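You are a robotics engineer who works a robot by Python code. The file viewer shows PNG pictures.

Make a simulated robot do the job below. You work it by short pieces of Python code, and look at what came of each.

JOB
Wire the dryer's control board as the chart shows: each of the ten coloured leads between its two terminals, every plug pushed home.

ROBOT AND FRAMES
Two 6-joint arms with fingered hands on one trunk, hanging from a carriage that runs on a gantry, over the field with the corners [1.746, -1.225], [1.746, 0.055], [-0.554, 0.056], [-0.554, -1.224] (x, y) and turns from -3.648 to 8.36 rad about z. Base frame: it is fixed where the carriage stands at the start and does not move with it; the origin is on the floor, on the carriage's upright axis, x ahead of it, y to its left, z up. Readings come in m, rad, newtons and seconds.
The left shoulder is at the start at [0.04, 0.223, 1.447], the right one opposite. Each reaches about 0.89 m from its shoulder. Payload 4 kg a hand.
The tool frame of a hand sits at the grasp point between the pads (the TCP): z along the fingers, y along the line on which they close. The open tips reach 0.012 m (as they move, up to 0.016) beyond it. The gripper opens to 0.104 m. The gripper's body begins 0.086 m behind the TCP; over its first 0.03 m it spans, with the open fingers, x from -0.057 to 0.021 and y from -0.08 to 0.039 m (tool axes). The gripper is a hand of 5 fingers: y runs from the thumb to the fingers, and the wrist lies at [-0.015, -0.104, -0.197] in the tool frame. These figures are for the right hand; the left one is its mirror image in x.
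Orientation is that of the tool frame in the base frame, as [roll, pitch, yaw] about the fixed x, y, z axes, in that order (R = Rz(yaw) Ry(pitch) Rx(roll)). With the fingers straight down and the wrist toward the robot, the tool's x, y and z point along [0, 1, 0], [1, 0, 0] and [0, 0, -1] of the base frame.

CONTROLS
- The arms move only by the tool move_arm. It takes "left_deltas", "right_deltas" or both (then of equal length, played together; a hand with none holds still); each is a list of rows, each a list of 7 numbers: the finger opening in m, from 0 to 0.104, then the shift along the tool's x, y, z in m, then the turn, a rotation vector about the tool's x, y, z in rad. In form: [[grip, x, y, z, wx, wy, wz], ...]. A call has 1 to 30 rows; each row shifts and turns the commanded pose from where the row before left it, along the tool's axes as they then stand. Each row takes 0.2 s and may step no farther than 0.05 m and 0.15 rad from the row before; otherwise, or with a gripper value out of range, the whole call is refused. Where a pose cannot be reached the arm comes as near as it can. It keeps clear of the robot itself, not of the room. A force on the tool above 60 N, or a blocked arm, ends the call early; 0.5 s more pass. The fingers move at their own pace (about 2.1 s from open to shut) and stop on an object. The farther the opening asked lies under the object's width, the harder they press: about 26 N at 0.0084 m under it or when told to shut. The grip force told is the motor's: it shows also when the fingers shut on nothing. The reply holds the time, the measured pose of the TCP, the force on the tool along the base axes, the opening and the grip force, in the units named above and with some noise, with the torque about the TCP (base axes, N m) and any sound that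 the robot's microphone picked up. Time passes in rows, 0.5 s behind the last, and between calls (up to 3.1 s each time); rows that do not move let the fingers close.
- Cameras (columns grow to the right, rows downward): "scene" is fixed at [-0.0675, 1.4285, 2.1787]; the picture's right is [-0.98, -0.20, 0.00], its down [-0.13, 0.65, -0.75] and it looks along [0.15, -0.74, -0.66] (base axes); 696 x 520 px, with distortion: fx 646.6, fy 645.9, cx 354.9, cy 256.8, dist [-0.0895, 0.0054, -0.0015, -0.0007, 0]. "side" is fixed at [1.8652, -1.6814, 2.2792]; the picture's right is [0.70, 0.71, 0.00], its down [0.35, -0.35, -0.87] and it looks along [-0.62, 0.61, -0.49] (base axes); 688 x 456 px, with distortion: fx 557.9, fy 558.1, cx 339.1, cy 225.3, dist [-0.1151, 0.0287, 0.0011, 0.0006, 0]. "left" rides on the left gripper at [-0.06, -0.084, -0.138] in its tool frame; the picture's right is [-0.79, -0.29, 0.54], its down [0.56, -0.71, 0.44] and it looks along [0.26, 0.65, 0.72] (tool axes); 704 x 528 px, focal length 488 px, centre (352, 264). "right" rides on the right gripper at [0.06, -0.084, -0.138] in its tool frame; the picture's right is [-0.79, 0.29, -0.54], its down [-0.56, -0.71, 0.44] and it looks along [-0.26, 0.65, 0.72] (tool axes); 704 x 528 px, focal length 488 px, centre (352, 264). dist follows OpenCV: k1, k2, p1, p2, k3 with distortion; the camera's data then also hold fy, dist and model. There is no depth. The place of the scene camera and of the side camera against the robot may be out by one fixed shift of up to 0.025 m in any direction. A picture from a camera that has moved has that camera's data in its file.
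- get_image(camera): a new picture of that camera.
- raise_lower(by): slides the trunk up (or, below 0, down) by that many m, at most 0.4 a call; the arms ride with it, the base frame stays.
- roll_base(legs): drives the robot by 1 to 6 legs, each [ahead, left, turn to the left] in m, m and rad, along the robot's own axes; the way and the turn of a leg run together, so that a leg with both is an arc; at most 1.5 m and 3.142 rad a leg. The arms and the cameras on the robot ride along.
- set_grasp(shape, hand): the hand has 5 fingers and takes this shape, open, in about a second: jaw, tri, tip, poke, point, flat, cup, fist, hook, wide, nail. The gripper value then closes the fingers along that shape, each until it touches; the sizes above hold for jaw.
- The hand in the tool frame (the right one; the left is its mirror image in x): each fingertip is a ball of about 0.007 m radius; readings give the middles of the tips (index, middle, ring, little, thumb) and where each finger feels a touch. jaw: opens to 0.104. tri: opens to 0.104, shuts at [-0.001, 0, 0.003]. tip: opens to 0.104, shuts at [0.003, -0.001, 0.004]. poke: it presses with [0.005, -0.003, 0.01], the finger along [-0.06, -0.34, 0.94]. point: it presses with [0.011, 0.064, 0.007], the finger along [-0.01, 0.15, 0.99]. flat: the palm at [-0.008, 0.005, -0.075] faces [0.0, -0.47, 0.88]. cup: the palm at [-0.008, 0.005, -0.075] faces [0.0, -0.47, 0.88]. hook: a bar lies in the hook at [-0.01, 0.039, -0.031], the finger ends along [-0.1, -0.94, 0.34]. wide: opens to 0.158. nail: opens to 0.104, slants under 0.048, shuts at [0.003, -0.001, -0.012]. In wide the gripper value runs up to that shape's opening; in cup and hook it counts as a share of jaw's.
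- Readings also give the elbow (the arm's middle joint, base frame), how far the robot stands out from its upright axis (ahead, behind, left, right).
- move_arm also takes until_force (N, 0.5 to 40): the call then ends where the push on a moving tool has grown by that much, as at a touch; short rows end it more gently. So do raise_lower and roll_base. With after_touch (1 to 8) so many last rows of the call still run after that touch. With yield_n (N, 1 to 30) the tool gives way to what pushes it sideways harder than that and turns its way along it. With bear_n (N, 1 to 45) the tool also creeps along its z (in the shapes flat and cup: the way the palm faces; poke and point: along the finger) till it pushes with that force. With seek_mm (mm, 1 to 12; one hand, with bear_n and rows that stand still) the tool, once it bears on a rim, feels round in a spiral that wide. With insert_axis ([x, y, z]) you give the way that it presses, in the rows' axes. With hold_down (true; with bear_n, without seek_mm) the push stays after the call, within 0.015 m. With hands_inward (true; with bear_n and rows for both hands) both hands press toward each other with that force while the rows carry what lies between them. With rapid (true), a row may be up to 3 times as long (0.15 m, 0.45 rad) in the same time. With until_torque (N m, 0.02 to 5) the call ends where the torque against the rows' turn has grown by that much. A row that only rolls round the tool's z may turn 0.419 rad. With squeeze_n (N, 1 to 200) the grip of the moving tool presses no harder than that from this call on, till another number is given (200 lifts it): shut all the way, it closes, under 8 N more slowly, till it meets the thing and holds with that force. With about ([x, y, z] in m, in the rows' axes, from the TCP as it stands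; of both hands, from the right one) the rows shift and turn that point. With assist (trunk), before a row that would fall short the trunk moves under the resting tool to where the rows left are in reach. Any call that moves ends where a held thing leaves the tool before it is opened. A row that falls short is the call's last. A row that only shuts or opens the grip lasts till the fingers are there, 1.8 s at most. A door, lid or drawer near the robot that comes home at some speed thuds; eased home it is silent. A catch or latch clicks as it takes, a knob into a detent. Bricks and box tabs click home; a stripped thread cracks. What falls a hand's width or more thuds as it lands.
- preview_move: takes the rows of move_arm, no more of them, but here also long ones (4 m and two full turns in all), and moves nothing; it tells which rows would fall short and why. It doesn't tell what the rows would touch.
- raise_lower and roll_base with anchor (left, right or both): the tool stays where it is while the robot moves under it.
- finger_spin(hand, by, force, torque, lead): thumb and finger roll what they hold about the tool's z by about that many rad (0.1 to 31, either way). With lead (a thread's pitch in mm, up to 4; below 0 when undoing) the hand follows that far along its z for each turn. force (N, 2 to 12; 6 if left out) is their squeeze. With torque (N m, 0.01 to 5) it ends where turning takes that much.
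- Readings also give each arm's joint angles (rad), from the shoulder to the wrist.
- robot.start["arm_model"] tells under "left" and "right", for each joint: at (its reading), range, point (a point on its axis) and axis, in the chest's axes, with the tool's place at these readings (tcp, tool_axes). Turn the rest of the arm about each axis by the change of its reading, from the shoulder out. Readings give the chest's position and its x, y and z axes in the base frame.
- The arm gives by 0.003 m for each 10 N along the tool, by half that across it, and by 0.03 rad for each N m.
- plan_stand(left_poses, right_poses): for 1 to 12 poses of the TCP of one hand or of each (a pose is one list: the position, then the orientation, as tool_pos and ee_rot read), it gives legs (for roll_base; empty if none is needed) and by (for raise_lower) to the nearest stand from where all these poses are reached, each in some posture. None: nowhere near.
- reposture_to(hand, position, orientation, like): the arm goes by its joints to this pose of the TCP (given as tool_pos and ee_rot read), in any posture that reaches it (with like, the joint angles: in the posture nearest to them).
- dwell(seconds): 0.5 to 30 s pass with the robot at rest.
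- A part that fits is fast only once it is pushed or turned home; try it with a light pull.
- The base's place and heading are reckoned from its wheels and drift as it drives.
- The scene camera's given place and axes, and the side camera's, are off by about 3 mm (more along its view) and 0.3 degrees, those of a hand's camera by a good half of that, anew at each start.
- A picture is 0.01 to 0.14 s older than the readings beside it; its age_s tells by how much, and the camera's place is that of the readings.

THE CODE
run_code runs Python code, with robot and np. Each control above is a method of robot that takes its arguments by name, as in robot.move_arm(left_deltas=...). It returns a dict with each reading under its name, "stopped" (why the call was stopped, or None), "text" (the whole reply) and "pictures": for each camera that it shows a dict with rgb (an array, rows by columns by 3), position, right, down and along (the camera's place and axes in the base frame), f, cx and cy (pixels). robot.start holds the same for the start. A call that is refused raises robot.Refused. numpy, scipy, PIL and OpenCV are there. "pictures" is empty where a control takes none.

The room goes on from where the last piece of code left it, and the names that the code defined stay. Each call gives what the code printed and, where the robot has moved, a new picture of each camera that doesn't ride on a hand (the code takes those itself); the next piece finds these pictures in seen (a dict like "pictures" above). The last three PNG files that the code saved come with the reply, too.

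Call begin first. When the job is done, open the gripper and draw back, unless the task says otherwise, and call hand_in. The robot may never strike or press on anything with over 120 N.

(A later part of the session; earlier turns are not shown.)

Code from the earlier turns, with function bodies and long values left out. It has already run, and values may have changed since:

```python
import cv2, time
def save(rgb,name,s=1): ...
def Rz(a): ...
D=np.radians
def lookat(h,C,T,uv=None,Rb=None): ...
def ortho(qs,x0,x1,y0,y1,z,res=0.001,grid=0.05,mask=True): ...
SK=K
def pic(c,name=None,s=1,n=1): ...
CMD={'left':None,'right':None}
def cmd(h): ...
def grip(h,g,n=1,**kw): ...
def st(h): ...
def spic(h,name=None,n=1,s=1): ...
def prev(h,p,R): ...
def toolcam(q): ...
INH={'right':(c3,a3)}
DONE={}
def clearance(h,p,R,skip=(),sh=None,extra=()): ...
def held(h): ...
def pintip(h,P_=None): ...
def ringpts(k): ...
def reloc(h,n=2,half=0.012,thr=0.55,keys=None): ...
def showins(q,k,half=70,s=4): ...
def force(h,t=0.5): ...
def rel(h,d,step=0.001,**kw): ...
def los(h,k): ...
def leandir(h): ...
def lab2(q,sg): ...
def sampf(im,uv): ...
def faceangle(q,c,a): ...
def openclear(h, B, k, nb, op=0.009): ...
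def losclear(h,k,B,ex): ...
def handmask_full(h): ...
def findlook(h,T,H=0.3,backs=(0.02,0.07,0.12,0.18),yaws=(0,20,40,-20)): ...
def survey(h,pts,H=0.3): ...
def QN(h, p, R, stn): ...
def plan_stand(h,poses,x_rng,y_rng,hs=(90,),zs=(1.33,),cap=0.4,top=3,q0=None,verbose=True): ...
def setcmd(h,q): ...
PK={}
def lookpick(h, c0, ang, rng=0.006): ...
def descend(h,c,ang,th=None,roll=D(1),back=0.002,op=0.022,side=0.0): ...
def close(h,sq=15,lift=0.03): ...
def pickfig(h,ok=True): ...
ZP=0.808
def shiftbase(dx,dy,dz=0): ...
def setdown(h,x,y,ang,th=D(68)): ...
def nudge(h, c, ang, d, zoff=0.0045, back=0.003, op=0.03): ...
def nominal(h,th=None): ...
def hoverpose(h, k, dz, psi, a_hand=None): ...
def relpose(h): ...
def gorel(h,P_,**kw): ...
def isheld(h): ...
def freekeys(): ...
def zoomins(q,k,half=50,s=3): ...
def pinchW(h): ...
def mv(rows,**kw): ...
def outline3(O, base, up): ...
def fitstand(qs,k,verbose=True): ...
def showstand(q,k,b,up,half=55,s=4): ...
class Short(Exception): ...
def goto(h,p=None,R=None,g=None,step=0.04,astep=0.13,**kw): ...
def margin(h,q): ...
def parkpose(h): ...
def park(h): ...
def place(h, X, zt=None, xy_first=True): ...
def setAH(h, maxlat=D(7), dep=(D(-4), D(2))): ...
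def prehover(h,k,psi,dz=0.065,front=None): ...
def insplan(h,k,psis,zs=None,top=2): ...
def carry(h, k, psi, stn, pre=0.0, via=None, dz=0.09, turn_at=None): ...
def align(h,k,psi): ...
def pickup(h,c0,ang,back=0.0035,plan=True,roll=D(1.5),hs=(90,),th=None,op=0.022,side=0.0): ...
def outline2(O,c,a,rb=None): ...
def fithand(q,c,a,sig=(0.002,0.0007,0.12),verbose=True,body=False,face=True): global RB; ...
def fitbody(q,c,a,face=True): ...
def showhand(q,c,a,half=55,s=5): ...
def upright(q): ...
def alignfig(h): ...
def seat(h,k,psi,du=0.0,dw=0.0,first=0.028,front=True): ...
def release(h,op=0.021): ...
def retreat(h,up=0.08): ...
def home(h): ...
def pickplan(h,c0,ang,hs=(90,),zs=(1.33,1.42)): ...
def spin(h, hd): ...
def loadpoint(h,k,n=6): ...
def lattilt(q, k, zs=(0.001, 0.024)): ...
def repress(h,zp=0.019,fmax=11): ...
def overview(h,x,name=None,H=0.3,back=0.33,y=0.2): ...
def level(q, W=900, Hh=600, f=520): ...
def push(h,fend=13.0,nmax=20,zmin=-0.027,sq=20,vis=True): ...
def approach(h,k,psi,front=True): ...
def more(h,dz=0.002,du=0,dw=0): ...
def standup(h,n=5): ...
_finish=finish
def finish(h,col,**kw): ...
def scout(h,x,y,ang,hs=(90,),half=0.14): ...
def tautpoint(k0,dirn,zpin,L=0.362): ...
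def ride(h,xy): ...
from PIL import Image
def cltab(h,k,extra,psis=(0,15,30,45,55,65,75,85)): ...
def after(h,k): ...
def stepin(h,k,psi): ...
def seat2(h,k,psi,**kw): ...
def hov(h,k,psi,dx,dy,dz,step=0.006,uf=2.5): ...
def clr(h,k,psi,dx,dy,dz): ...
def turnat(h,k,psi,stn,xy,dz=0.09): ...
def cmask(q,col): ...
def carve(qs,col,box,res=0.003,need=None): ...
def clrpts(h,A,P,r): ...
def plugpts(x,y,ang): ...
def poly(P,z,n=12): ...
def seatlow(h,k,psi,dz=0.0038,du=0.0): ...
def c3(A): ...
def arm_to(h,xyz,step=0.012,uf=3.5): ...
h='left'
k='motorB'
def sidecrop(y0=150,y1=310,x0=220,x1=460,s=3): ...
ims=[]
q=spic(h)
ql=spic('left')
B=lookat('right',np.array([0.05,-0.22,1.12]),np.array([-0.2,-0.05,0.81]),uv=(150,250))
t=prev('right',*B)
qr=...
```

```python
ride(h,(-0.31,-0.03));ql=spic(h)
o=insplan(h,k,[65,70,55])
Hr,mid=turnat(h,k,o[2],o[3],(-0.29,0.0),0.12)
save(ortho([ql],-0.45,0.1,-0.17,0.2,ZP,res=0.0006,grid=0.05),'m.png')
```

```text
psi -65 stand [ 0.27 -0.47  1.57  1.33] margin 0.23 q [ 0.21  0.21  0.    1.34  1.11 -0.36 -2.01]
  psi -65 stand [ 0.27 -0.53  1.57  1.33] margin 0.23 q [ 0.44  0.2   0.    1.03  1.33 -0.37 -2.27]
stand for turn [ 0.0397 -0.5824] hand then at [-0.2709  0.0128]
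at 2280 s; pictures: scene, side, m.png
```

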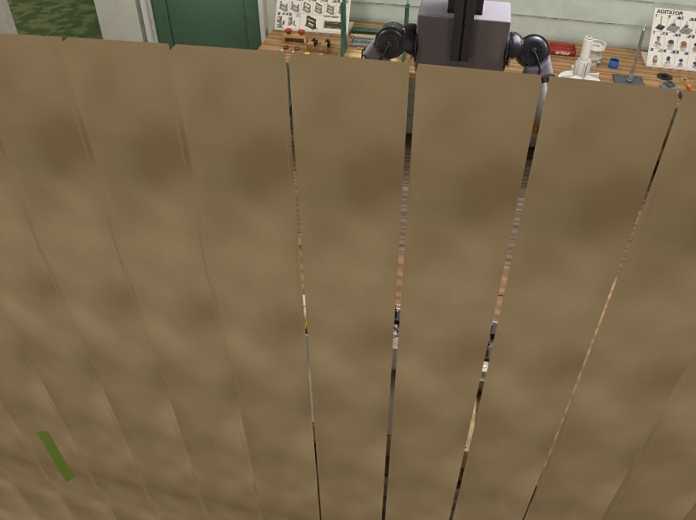

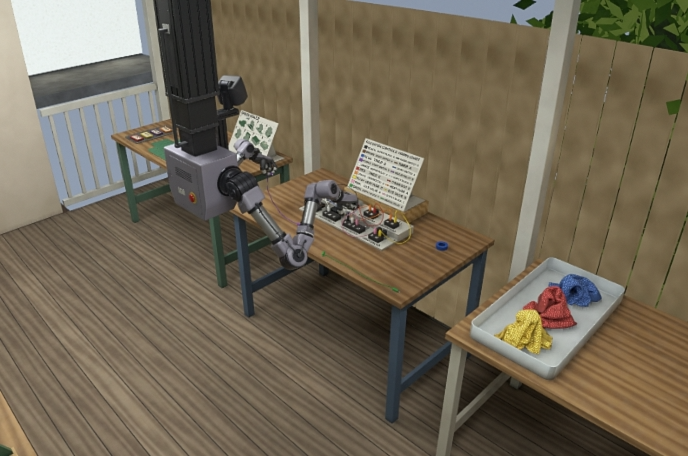

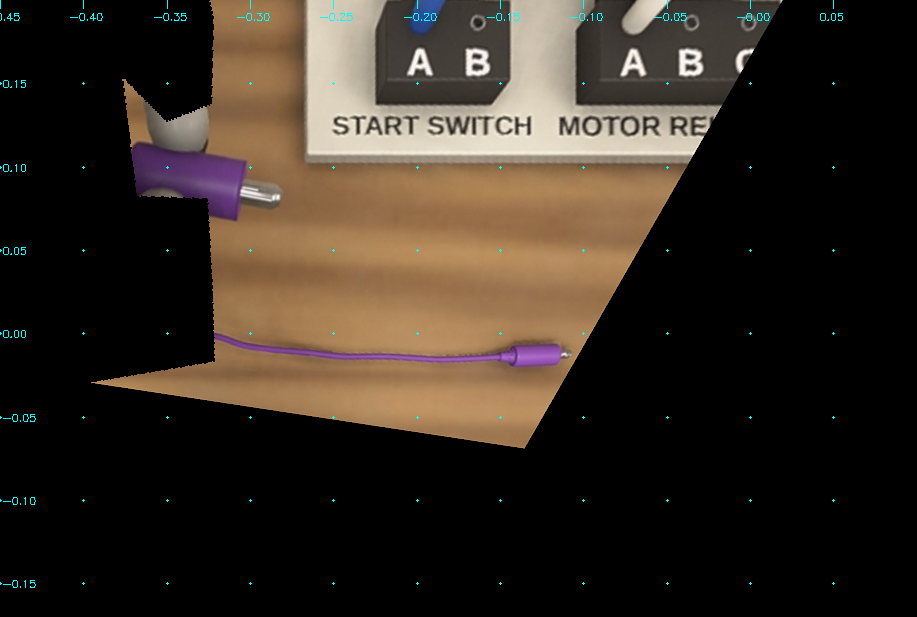

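```python
rel(h,[0.0,0,-0.10],step=0.02)
o=insplan(h,k,[65,70,55])
carry(h,k,o[2],o[3],turn_at=(-0.26,0.02))
align(h,k,o[2]);save(np.hstack([upright(PK['qa']),cv2.resize(np.ascontiguousarray(np.rot90(showhand(PK['qa'],*INH[h],50,4),-1)),(704,704))]),'a.png')
```

```text
psi -65 stand [ 0.33 -0.53  1.57  1.33] margin 0.39 q [ 0.51  0.33  0.    0.88  1.64 -0.44 -2.5 ]
  psi -70 stand [ 0.27 -0.47  1.57  1.33] margin 0.39 q [ 0.23  0.26  0.    1.31  1.31 -0.44 -2.16]
  turned at [-0.2749  0.0134  0.9473] [ 0.161  0.387  0.     1.613  0.857 -0.48  -1.538]
register ['motorB', 'motorC'] corr mm/mrad [ 1.3  1.  -0.7 -0. ] maxres 0.05
  reloc vs cmd mm [-1.5 -0.3  1. ] [ 2.  0. -0.]
  inhand ang [-3.3 -0.1] score 3.39 face 4.4 rb 6.14 c [-4.7 -4.3 -8.9] a [-0.854 -0.344  0.39 ]
  lean in hand lat,depth [-3.6  6.8]
at 2294 s; pictures: scene, side, a.png
```

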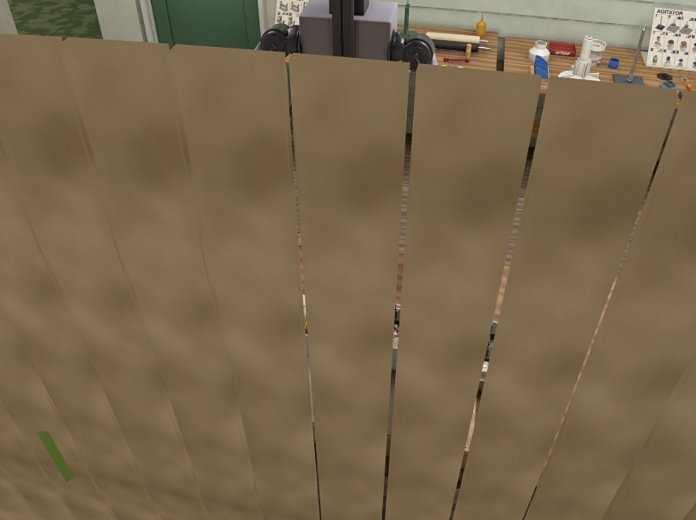

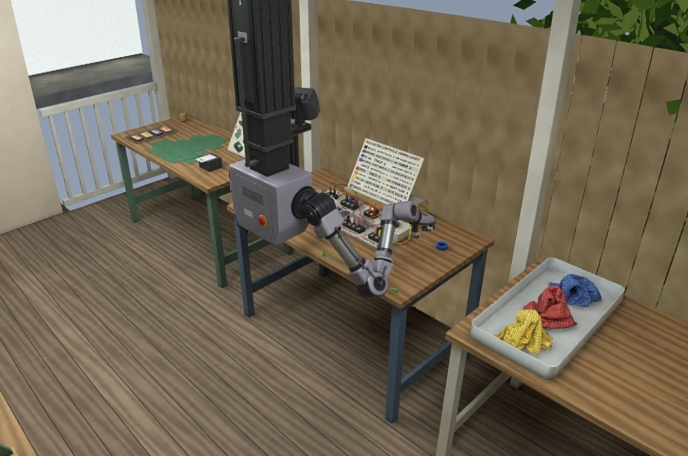

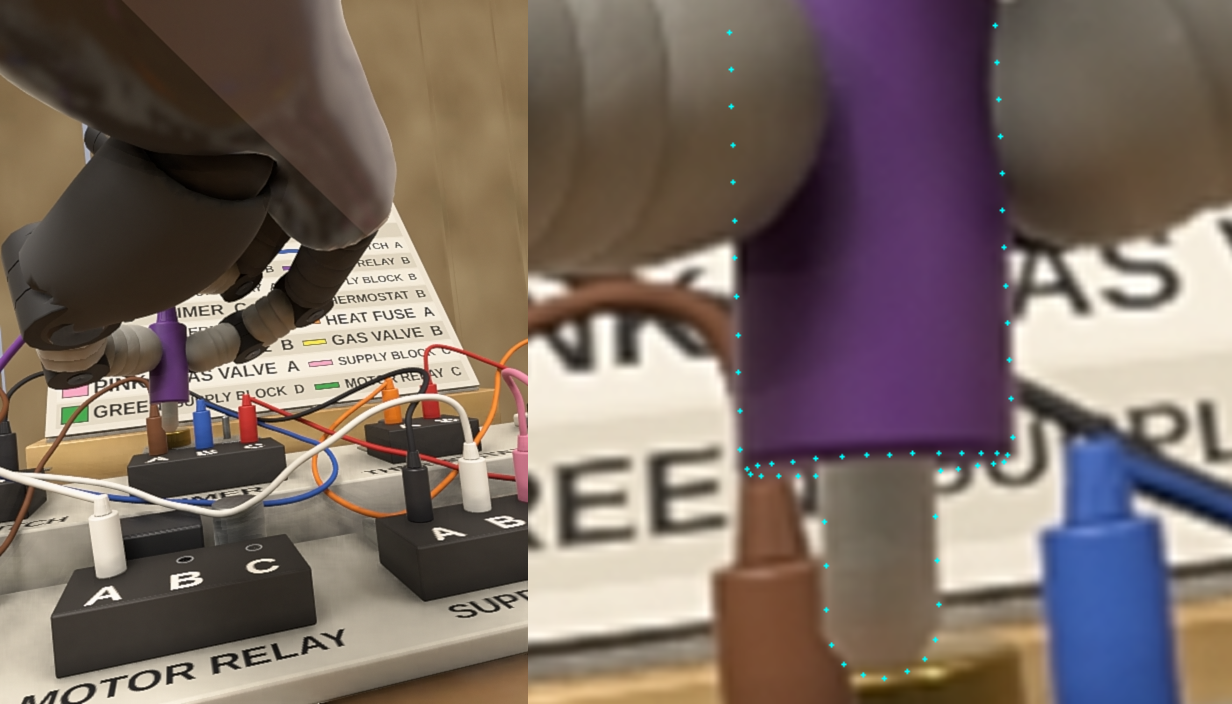

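```python
for kk,ex in (('motorB',[]),('motorC',['motorB']),('startB',[]),('supD',[])):
    for ps in (55,65,70,75):
        cl=clearance(h,*hoverpose(h,kk,-0.011,D(-ps)),extra=ex);print(kk,ps,sorted([(v[0],n,v[1]) for n,v in cl.items()])[:4])
```

```text
motorB 55 [(1, 'thumb', 'motor'), (3, 'index', 'can'), (5, 'tips', 'motor_part'), (14, 'cam', 'table')]
motorB 65 [(1, 'thumb', 'motor'), (7, 'index', 'can'), (7, 'tips', 'motor'), (14, 'cam', 'table')]
motorB 70 [(1, 'thumb', 'motor'), (7, 'tips', 'motor'), (10, 'index', 'can'), (14, 'cam', 'table')]
motorB 75 [(1, 'thumb', 'motor'), (7, 'tips', 'motor'), (12, 'index', 'can'), (14, 'cam', 'table')]
motorC 55 [(1, 'thumb', 'motor'), (6, 'tips', 'can'), (11, 'index', 'can'), (14, 'cam', 'table')]
motorC 65 [(1, 'thumb', 'motor'), (7, 'tips', 'motor'), (14, 'cam', 'table'), (15, 'index', 'can')]
motorC 70 [(1, 'thumb', 'motor'), (7, 'tips', 'motor'), (14, 'cam', 'table'), (16, 'index', 'motor')]
motorC 75 [(1, 'thumb', 'motor'), (7, 'tips', 'motor'), (14, 'cam', 'table'), (16, 'index', 'motor')]
startB 55 [(1, 'thumb', 'start'), (4, 'tips', 'start_part'), (9, 'index', 'start_part'), (14, 'cam', 'table')]
startB 65 [(1, 'thumb', 'start'), (6, 'tips', 'start_part'), (12, 'index', 'start_part'), (14, 'cam', 'table')]
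startB 70 [(1, 'thumb', 'start'), (7, 'tips', 'start'), (14, 'cam', 'table'), (14, 'index', 'start_part')]
startB 75 [(1, 'thumb', 'start'), (7, 'tips', 'start'), (14, 'cam', 'table'), (16, 'index', 'start_part')]
supD 55 [(1, 'thumb', 'sup'), (7, 'tips', 'sup'), (14, 'cam', 'table'), (15, 'index', 'sup')]
supD 65 [(1, 'thumb', 'sup'), (7, 'tips', 'sup'), (14, 'cam', 'table'), (16, 'index', 'sup')]
supD 70 [(1, 'thumb', 'sup'), (7, 'tips', 'sup'), (14, 'cam', 'table'), (16, 'index', 'sup')]
supD 75 [(1, 'thumb', 'sup'), (7, 'tips', 'sup'), (14, 'cam', 'table'), (16, 'index', 'sup')]
at 2294 s; pictures: none, as the robot has not moved
```

```python
stepin(h,k,o[2]);Image.open('m.png').resize((792,528)).save('a.png')
seat2(h,k,o[2],du=-0.0005)
```

```text
None [-0.07 -0.01 -0.2 ]
register ['motorB', 'motorC'] corr mm/mrad [-0.7  0.5  0.6  0. ] maxres 0.01
  reloc vs cmd mm [ 1.5  0.6 -3.8] [-2. -2.  1.]
  clearance [(1, 'thumb', 'motor'), (7, 'index', 'can'), (7, 'tips', 'motor'), (14, 'cam', 'table')]
register ['motorB', 'motorC'] corr mm/mrad [ 0.2  0.4 -0.3 -0.1] maxres 0.04
  reloc vs cmd mm [ 0.1 -1.4  0.6] [-3. -2.  1.]
  inhand ang [-1.1  3. ] score 3.02 face 4.0 rb 6.09 c [-5.2 -3.8 -8.7] a [-0.878 -0.297  0.376]
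  seat force u,w,z [ 0.6 -1.4  1.4] F0 [-0.16 -0.24  0.27] tilt u,w deg [-8.8 -3.1] slip -0.9 tip [-0.1  1.2 -2.5]
at 2307 s; pictures: scene, side, a.png, m.png
```

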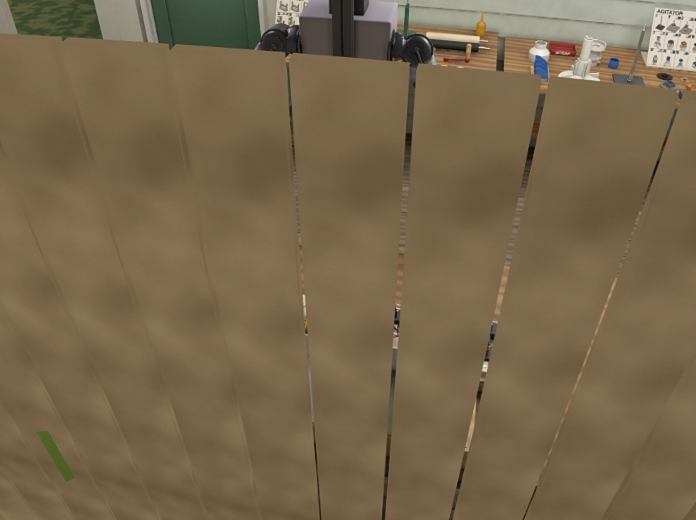

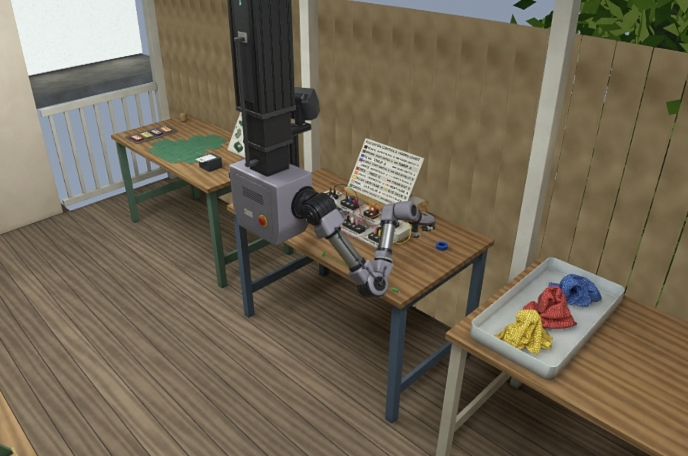

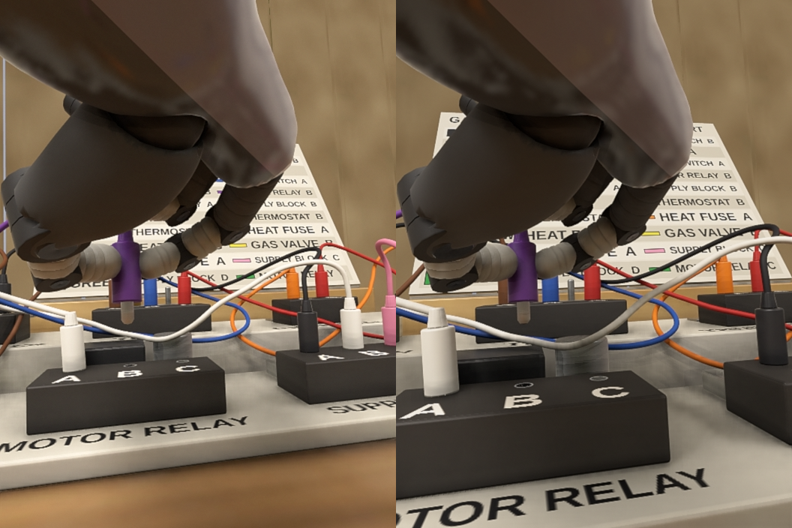

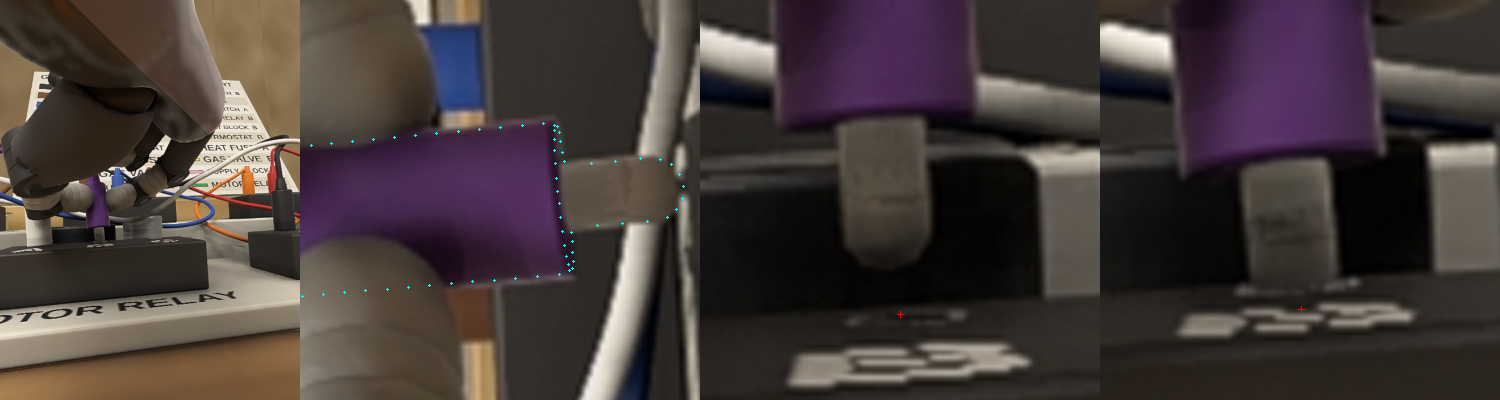

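```python
q=pic(h,n=2);INH[h]=fitbody(q,*fitbody(q,*INH[h]))
standup(h,n=7);_finish(h,'purple')
```

```text
standup t(-9,-3) F(1.3,-1.4,1.0) | t(-7,-3) F(1.2,-1.3,2.1) | t(-5,-1) F(1.8,-1.2,2.3) | t(-4,-2) F(2.2,-1.0,2.4) | t(-3,-1) F(2.0,-1.2,2.4) | t(-3,-1) F(1.7,-0.4,4.0) | t(1,-1) F(3.2,-0.1,2.0)
goto err left [-0.0027  0.0084  0.0086] 0.008193568061984811
goto err left [-0.0028  0.0093  0.0086] 0.008193568061984811
goto err left [-0.0025  0.0092  0.009 ] 0.008193568061984811
d4.0 F(2,-1,5.6) t(-1,1) | d5.1 F(2,-0,6.2) t(-1,-2) | d5.4 F(1,-0,9.3) t(-2,-2) | d5.1 F(3,-0,9.8) t(-1,-0) | d6.2 F(1,0,12.2) t(-1,-0) | d5.3 F(1,0,13.4) t(-2,-0) | d4.9 F(3,0,11.1) t(-3,1)J | d5.2 F(1,0,15.5) t(-3,1) | d5.2 F(3,-0,14.8) t(-3,1)J | d4.7 F(6,1,11.1) t(-2,-1)J | d5.6 F(2,-1,17.5) t(0,-1) | d8.9 F(4,-1,12.8) t(0,-2) | d10.4 F(2,1,15.1) t(0,-6)
  side lean -3.5
at 2337 s; pictures: scene, side, m.png
```

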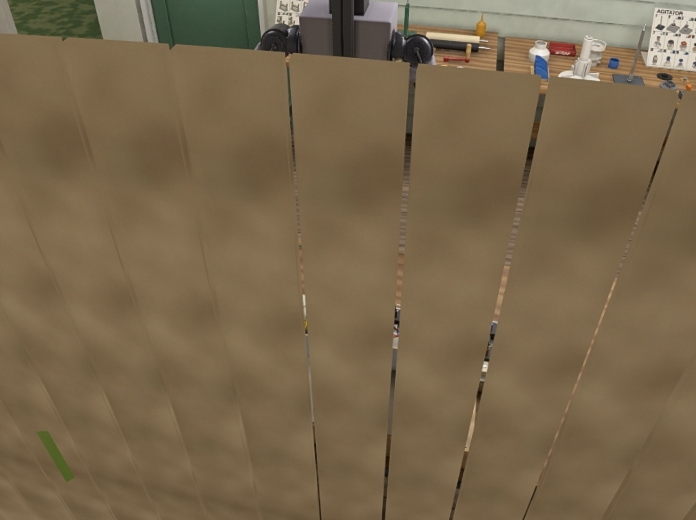

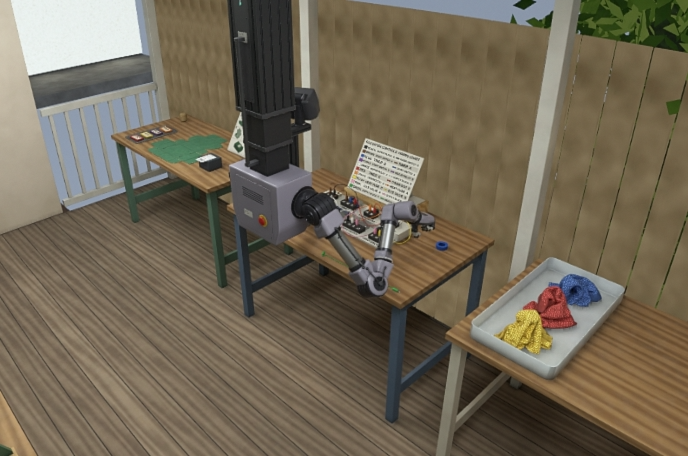

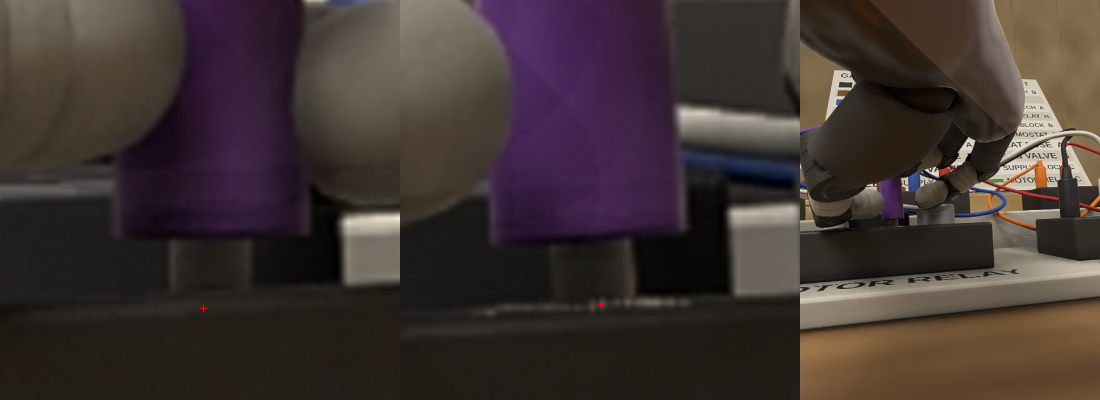

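```python
DONE.pop('motorB',None)
def bright(im,g=0.55): return (255*(np.asarray(im)/255.0)**g).astype(np.uint8)
ims=PK['push']
for i in (0,4,7,10,len(ims)-1):
    print(i,sorted([(v[0],n,v[1]) for n,v in clearance(h,*ims[i]['tool']).items()])[:3])
save(np.vstack([np.hstack([bright(zoomins(ims[i],k,130,2)) for i in (0,4,7)]),np.hstack([bright(zoomins(x,k,130,2)) for x in (ims[10],ims[-1],PK['qr'])])]),'m.png')
st(h);print(pinchW(h)-SK[k])
```

```text
0 [(8, 'thumb', 'motor'), (11, 'tips', 'plug_motorA'), (16, 'index', 'can')]
4 [(6, 'thumb', 'motor'), (11, 'tips', 'motor'), (16, 'index', 'can')]
7 [(3, 'thumb', 'motor'), (9, 'tips', 'motor'), (14, 'index', 'can')]
10 [(3, 'thumb', 'motor'), (9, 'tips', 'motor'), (14, 'index', 'can')]
12 [(-1, 'thumb', 'motor'), (5, 'tips', 'motor'), (11, 'cam', 'table')]
  F [-0.2, -0.4, -0.7] w 0.0218 gf 0.0 tips [-0.0065, 0.017, -0.0122] [0.0001, -0.019, -0.0126] []
[ 0.0049 -0.0064  0.0141]
at 2337 s; pictures: m.png
```

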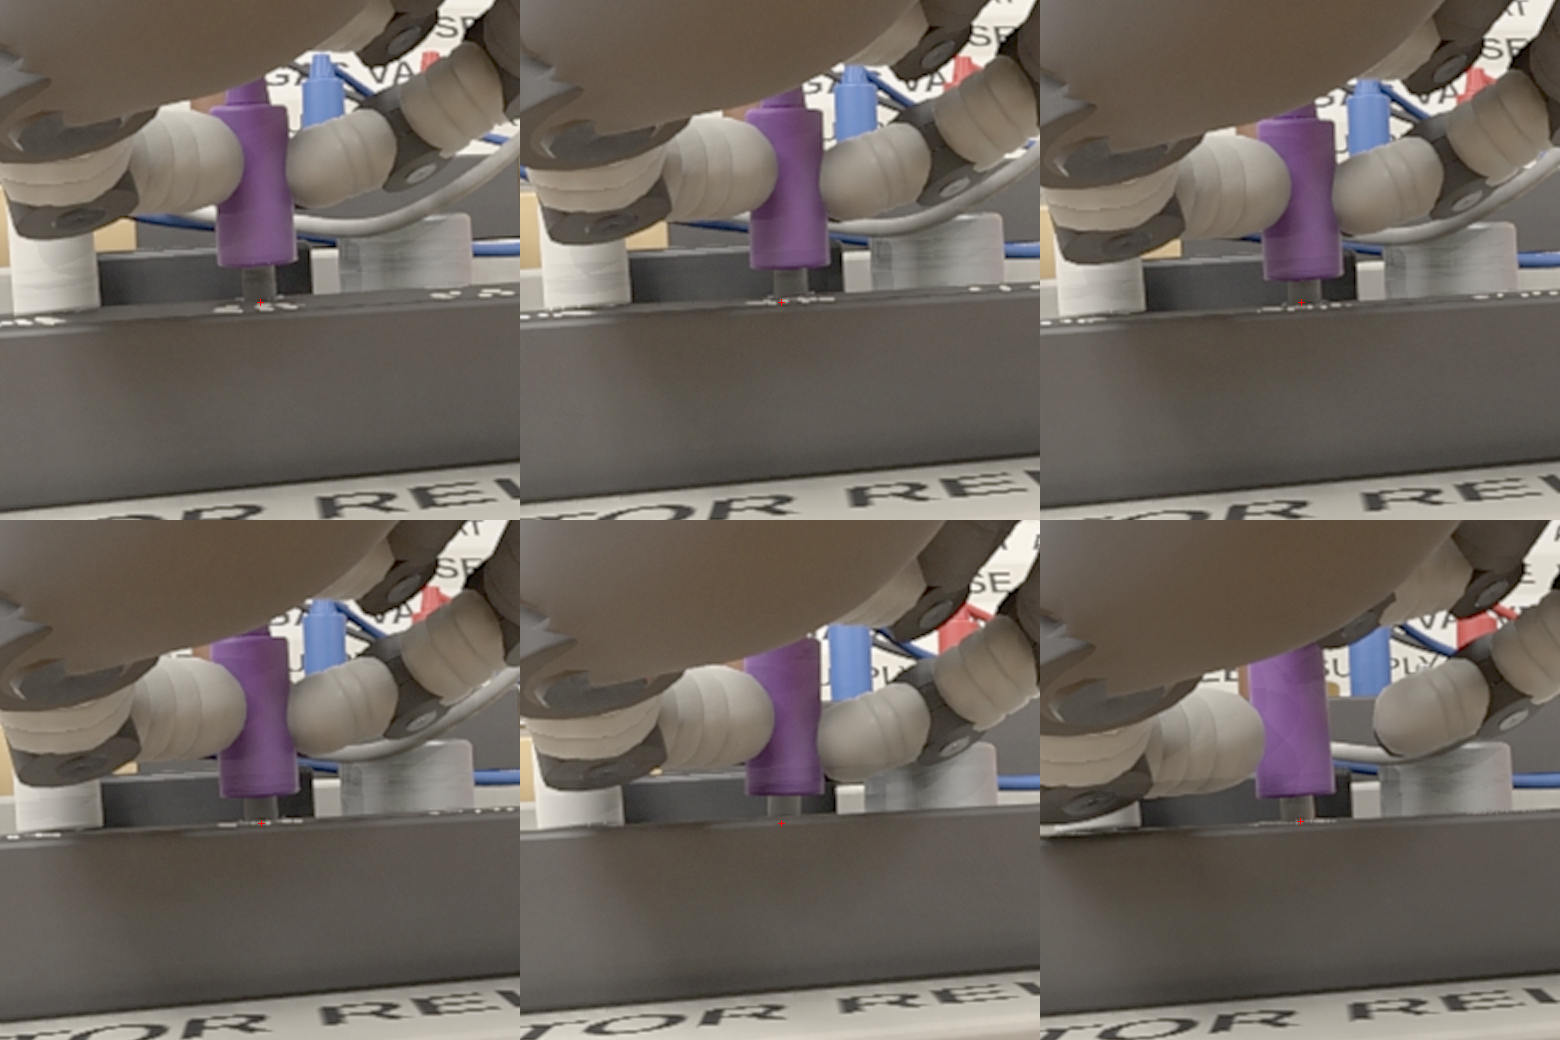

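```python
rel(h,[0,0,0.012],step=0.003,until_force=2.5);qa=spic(h,n=2);P0=cmd(h)
rel(h,leandir(h)*0.022+[0,0,0.012],step=0.008,until_force=3.5);rel(h,leandir(h)*0.03+[0,-0.02,0.012],step=0.01,until_force=3.5)
qb=reloc(h,keys=['motorC','startB','supD']);P1=cmd(h)
# second view from the right, turned 45 deg about the socket
Rr=Rz(D(-40));B=(SK[k]+Rr@(P1[0]-SK[k])+[0,-0.01,0.01],Rr@P1[1]);print(c3(B),prev(h,*B)[:60])
Rr=Rz(D(30));B2=(SK[k]+Rr@(P1[0]-SK[k])+[0,-0.01,0.01],Rr@P1[1]);print(c3(B2),prev(h,*B2)[:60])
save(np.hstack([bright(zoomins(qa,k,80,3)),bright(zoomins(qb,k,80,3))]),'m.png')
```

```text
register: no rings
[(59, 'cam', 'table'), (68, 'thumb', 'motor'), (70, 'tips', 'motor')] every row is in reach
[(50, 'index', 'plug_supA'), (59, 'cam', 'table'), (59, 'tips', 'motor')] left hand would fall short: row 3 (row 3: the arm can't take
at 2344 s; pictures: scene, side, m.png
```

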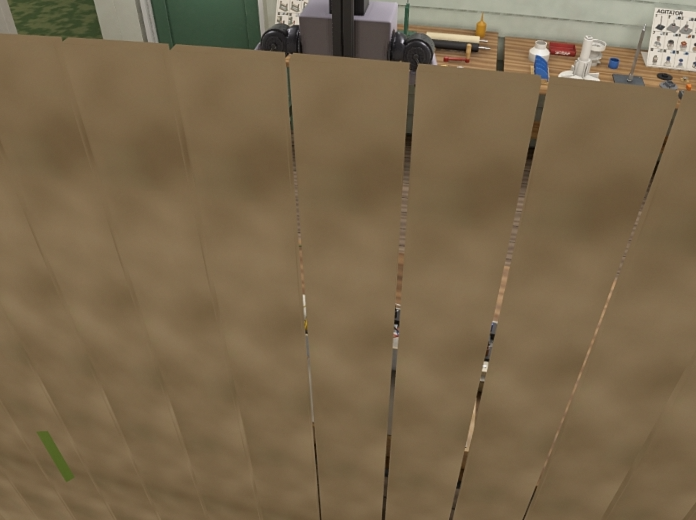

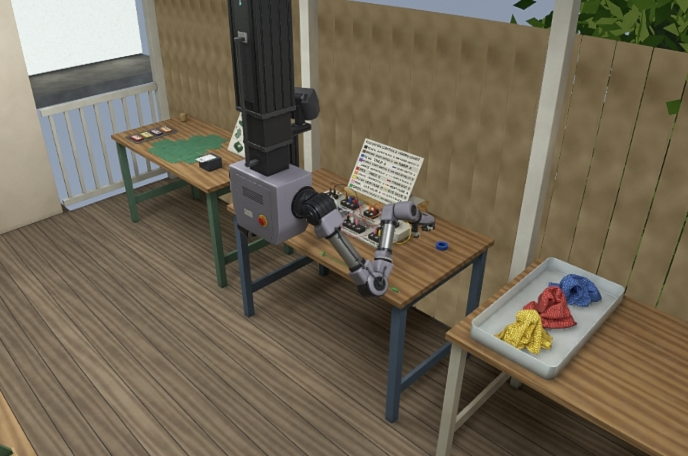

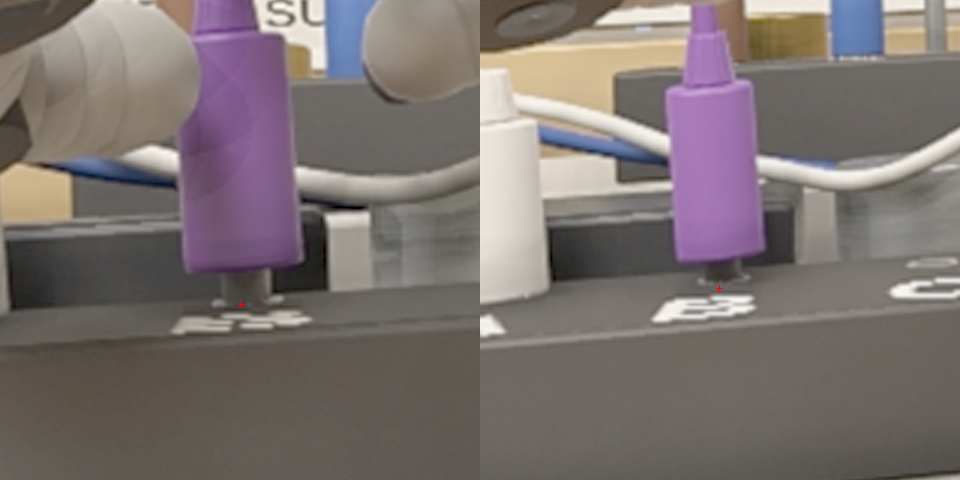

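```python
goto(h,*B,step=0.012,until_force=3.5);qc=spic(h,n=2)
Rr=Rz(D(-65));B3=(SK[k]+Rr@(P1[0]-SK[k])+[0,-0.01,0.02],Rr@P1[1]);t=prev(h,*B3);print(c3(B3),t[:60]);qs=[qa,qb,qc]
if 'every' in t: goto(h,*B3,step=0.012,until_force=3.5);qs.append(spic(h,n=2))
def lean2(qs,k,zs=(0.005,0.028)):
    A_=[];b_=[]
    for q in qs:
        v=SK[k]-q['position'];el=np.arctan2(-v[2],np.hypot(*v[:2]));v[2]=0;v/=np.linalg.norm(v);w_=np.cross([0,0,1],v);t=-lattilt(q,k,zs)
        A_.append(w_[:2]);b_.append(t);print('  view az',round(np.degrees(np.arctan2(v[1],v[0]))),'el',round(np.degrees(el)),'top toward w',round(np.degrees(t),1))
    x=np.linalg.lstsq(np.array(A_),np.array(b_),rcond=None)[0];print('  lean x,y deg',np.degrees(x).round(1));return x
lean2(qs,k)
save(np.hstack([bright(zoomins(x,k,70,3)) for x in qs[1:]]),'m.png')
```

```text
> left hand out of reach, approached as far as the arm can: row 6 (row 6: the arm is stretched; short by 0.003 m and 0.035 rad)
goto err left [0.0034 0.0013 0.0013] 0.040396811082094385
[(60, 'thumb', 'start'), (64, 'tips', 'plug_motorA'), (69, 'cam', 'table')] left hand would fall short: row 1, 2 (row 1: the arm is stre
  view az 92 el 4 top toward w 2.3
  view az 96 el 9 top toward w 2.4
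  view az 59 el 10 top toward w -0.4
  lean x,y deg [-2.1 -4.1]
at 2348 s; pictures: scene, side, m.png
```

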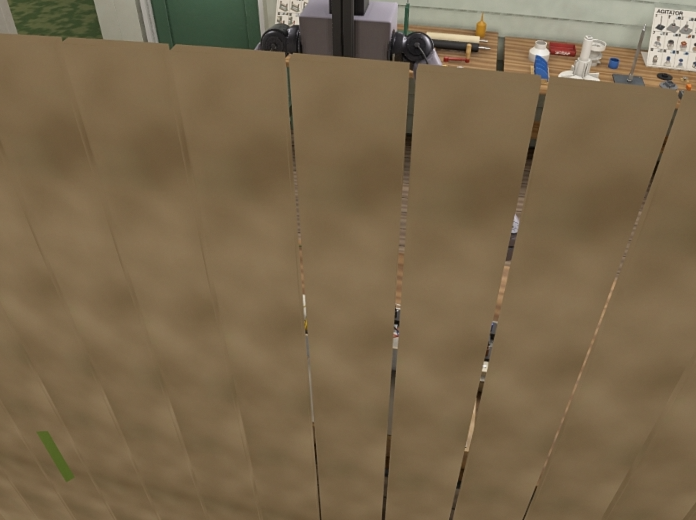

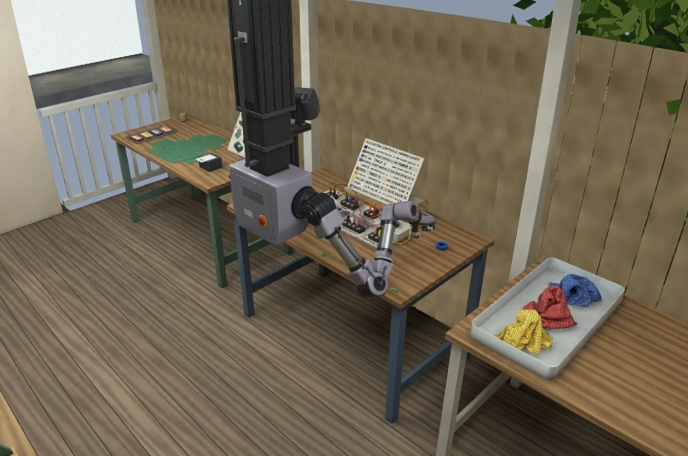

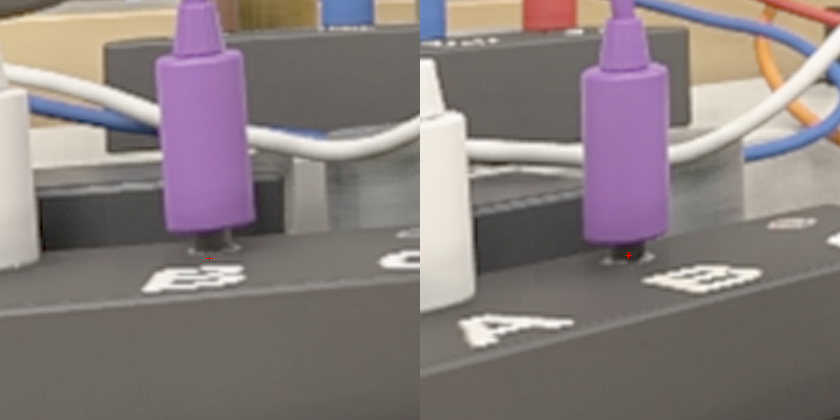

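```python
goto(h,P1[0]+[0,0,0.005],P1[1],step=0.012,until_force=3.5);CMD[h]=None
q=reloc(h,half=0.02,keys=['motorC','supD'])
cp=np.array([-0.0021,-0.0031,-0.0101]);Rh=hoverpose(h,k,0,D(-68))[1]
def gp(off): return SK[k]+np.array(off)-Rh@cp,Rh
G=gp([-0.0009,-0.0018,0.023]);print(c3(G))
ld=leandir(h);print(ld)
goto(h,G[0]+ld*0.045+[0,-0.005,0.02],G[1],g=0.022,step=0.01,until_force=3);q1=reloc(h,keys=['motorC'])
goto(h,G[0]+ld*0.02+[0,0,0.008],G[1],step=0.006,until_force=2.5);q2=spic(h,n=2)
r=goto(h,*G,step=0.004,until_force=2.5);q3=spic(h,n=2);st(h)
ah=q3['tool'][1].T@np.array([0.037,0.07,-1.0]);ah/=np.linalg.norm(ah)
save(np.hstack([bright(zoomins(q2,k,110,2)),bright(zoomins(q3,k,110,2)),cv2.resize(bright(np.ascontiguousarray(np.rot90(showhand(q3,cp+0.006*ah,ah,70,3),-1))),(440,440))]),'m.png')
```

```text
register ['motorC'] corr mm/mrad [-0.6 -0.6 -0.7  0. ] maxres 0.01
  reloc vs cmd mm [ 0.8 -1.1  1.2] [ 1. -2.  3.]
[(8, 'thumb', 'plug_motorA'), (10, 'tips', 'plug_motorA'), (17, 'index', 'can')]
[ 0.3887 -0.9214  0.    ]
register: no rings
  F [0.7, -0.5, 0.7] w 0.0218 gf 0.0 tips [-0.0065, 0.017, -0.0122] [0.0001, -0.019, -0.0126] []
at 2358 s; pictures: scene, side, m.png
```

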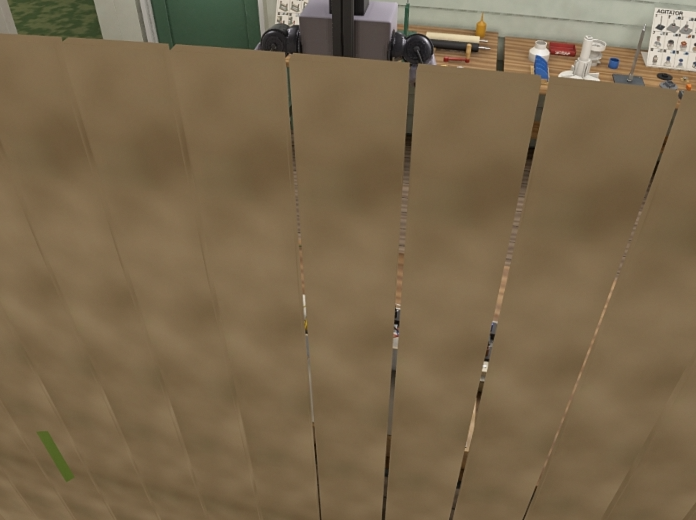

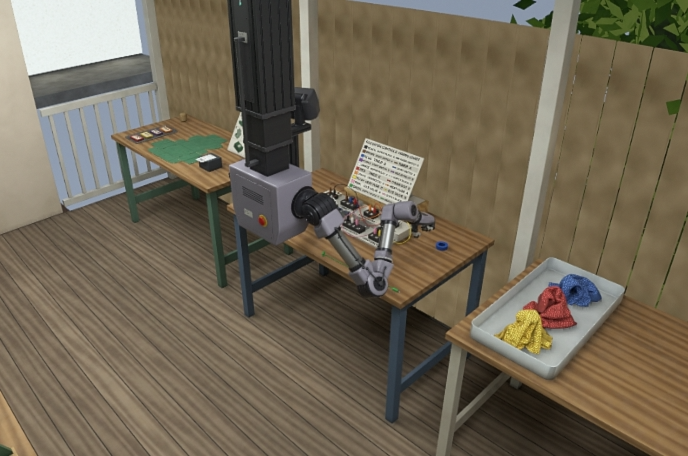

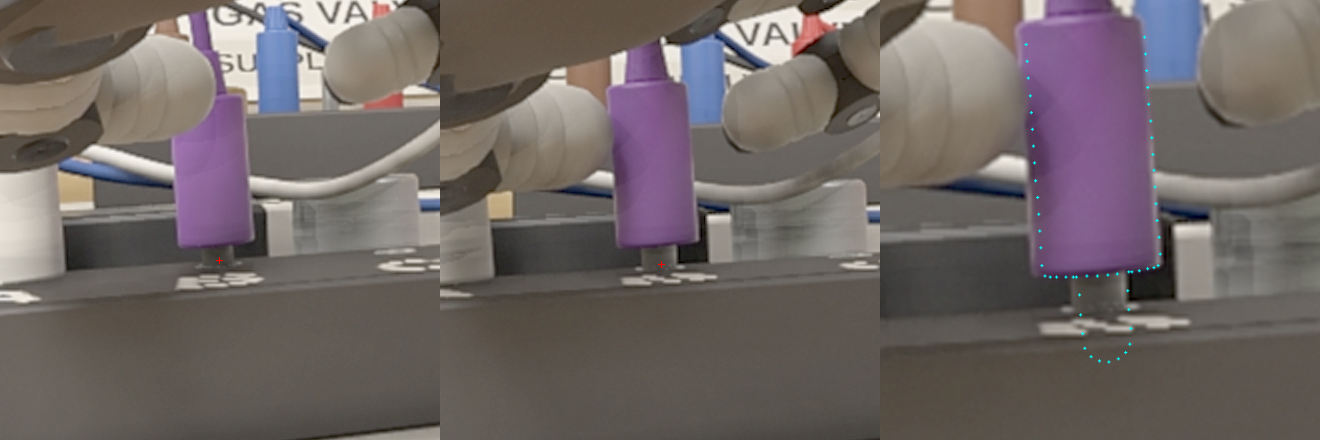

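```python
u,w=los(h,k);rel(h,0.0006*w+[0,0,-0.001]);F0=force(h,1.0);PK.update(F0=F0,u=u,w=w,k=k)
grip(h,0.0,7,squeeze_n=20);st(h)
def pushlog(h,steps,fmax=14.5):
    k,u,w,F0=PK['k'],PK['u'],PK['w'],PK['F0'];ims=[];log=[]
    for du,dw,dz in steps:
        rel(h,(du*u+dw*w+np.array([0,0,-dz]))/1e3);F=force(h)-F0;q=pic(h);ims.append(q)
        log.append('(%.1f,%.1f,%.1f) F(%.1f,%.1f,%.1f) z%.1f'%(du,dw,dz,F@u,F@w,F[2],(pinchW(h)-SK[k])[2]*1e3))
        if F[2]>fmax or np.hypot(F[0],F[1])>6 or not isheld(h): break
    print(' | '.join(log));return ims
ims=pushlog(h,[(0,0,0),(1.5,-0.7,0.5),(0,0,1.5),(-0.3,0,1.5),(-0.3,0,1.5),(-0.3,0,1.2)],fmax=11)
save(np.hstack([bright(zoomins(x,k,75,2)) for x in ims]),'m.png')
```

```text
F [0.4, 0.1, -0.2] w 0.0061 gf 16.0 tips [-0.0067, 0.008, -0.0116] [-0.0002, -0.0125, -0.0133] [('left_touch', [[-0.0048, 0.0036, -0.0115], None, None, None, [-0.002, -0.0083, -0.0115]])]
(0.0,0.0,0.0) F(0.8,-0.8,-0.4) z21.7 | (1.5,-0.7,0.5) F(-0.9,-0.2,0.2) z22.6 | (0.0,0.0,1.5) F(-0.4,-0.8,2.3) z22.7 | (-0.3,0.0,1.5) F(-0.1,-0.6,5.3) z21.2 | (-0.3,0.0,1.5) F(0.3,-0.8,6.8) z20.5 | (-0.3,0.0,1.2) F(-0.9,-1.7,10.6) z20.9
at 2369 s; pictures: scene, side, m.png
```

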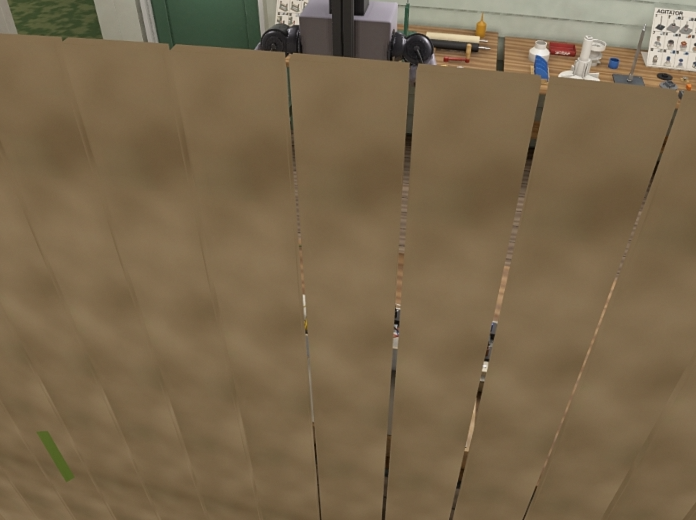

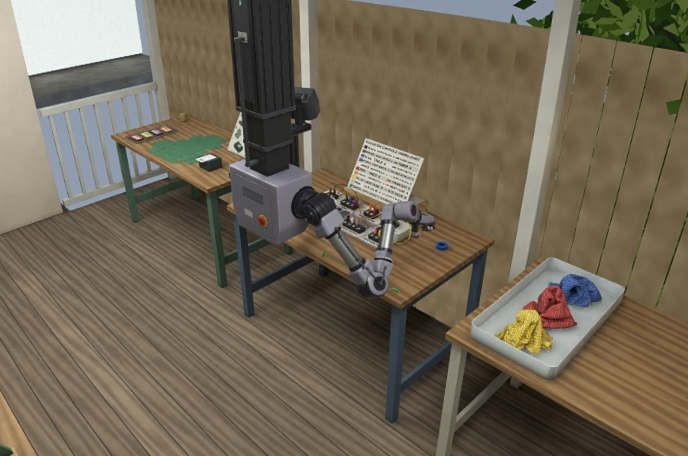

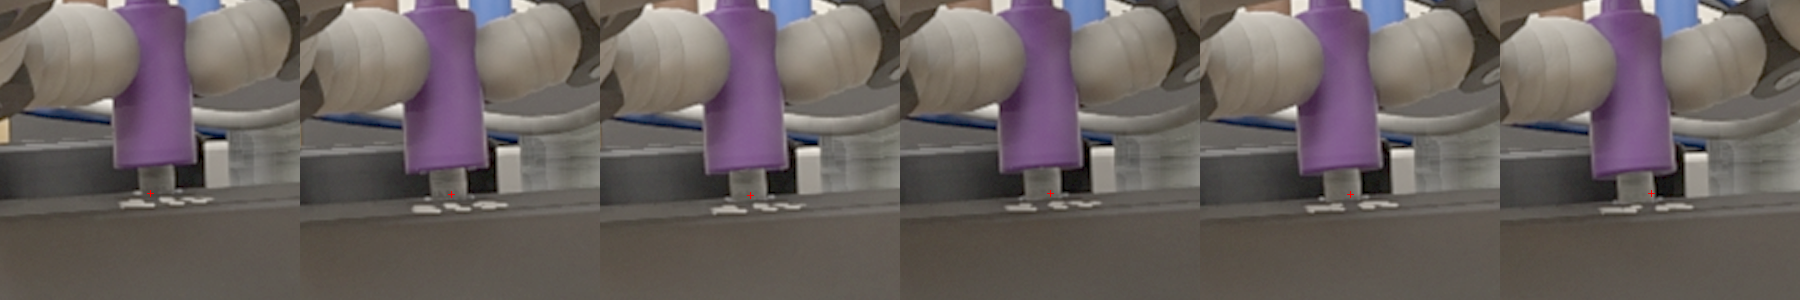

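```python
ims=pushlog(h,[(-0.9,-0.3,0.3),(-0.6,0,0.6),(-0.4,0,0.8)],fmax=14)
save(np.hstack([bright(zoomins(x,k,60,3)) for x in ims]),'m.png')
```

```text
(-0.9,-0.3,0.3) F(0.2,-0.3,9.9) z20.5 | (-0.6,0.0,0.6) F(0.3,0.2,11.4) z20.1 | (-0.4,0.0,0.8) F(0.8,0.1,11.5) z20.0
at 2372 s; pictures: scene, side, m.png
```

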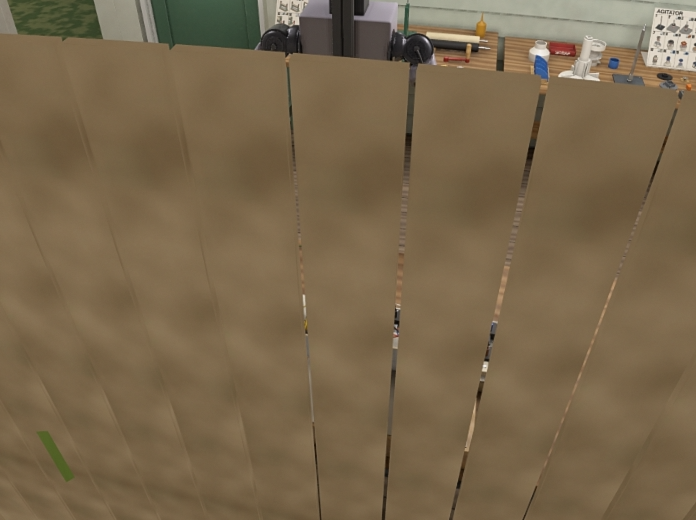

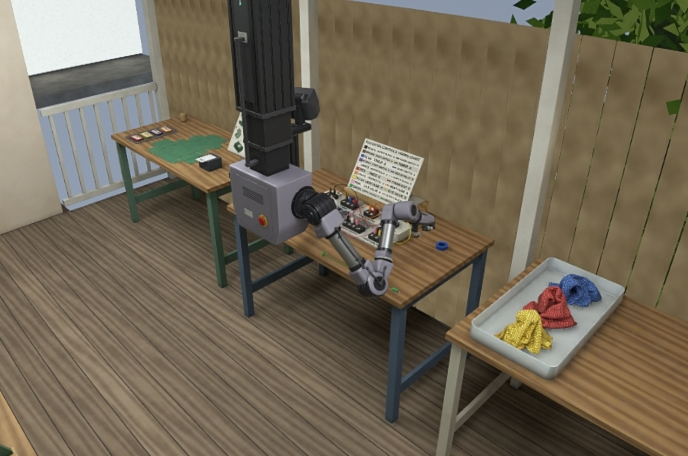

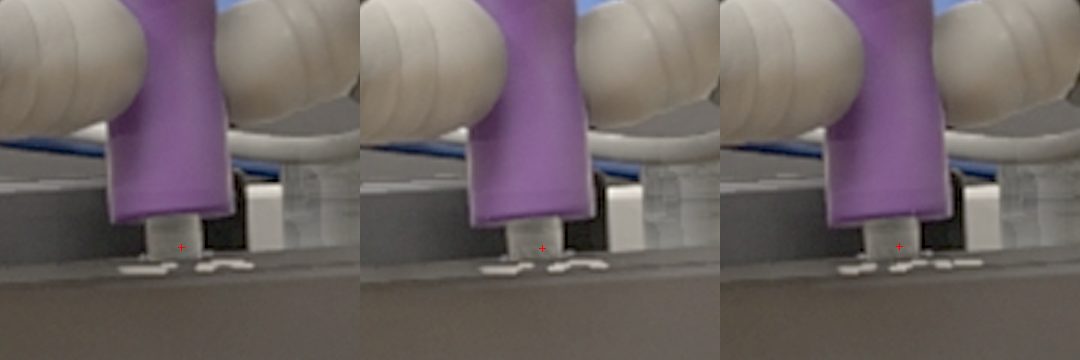

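```python
ims=pushlog(h,[(-0.8,0,0.6),(-0.6,0,0.8),(-0.4,0,0.8)],fmax=14)
save(np.hstack([bright(zoomins(x,k,60,3)) for x in ims]),'m.png')
```

```text
(-0.8,0.0,0.6) F(1.4,0.3,8.2) z18.4 | (-0.6,0.0,0.8) F(1.8,0.2,8.6) z18.0 | (-0.4,0.0,0.8) F(2.2,0.2,9.0) z18.0
at 2375 s; pictures: scene, side, m.png
```

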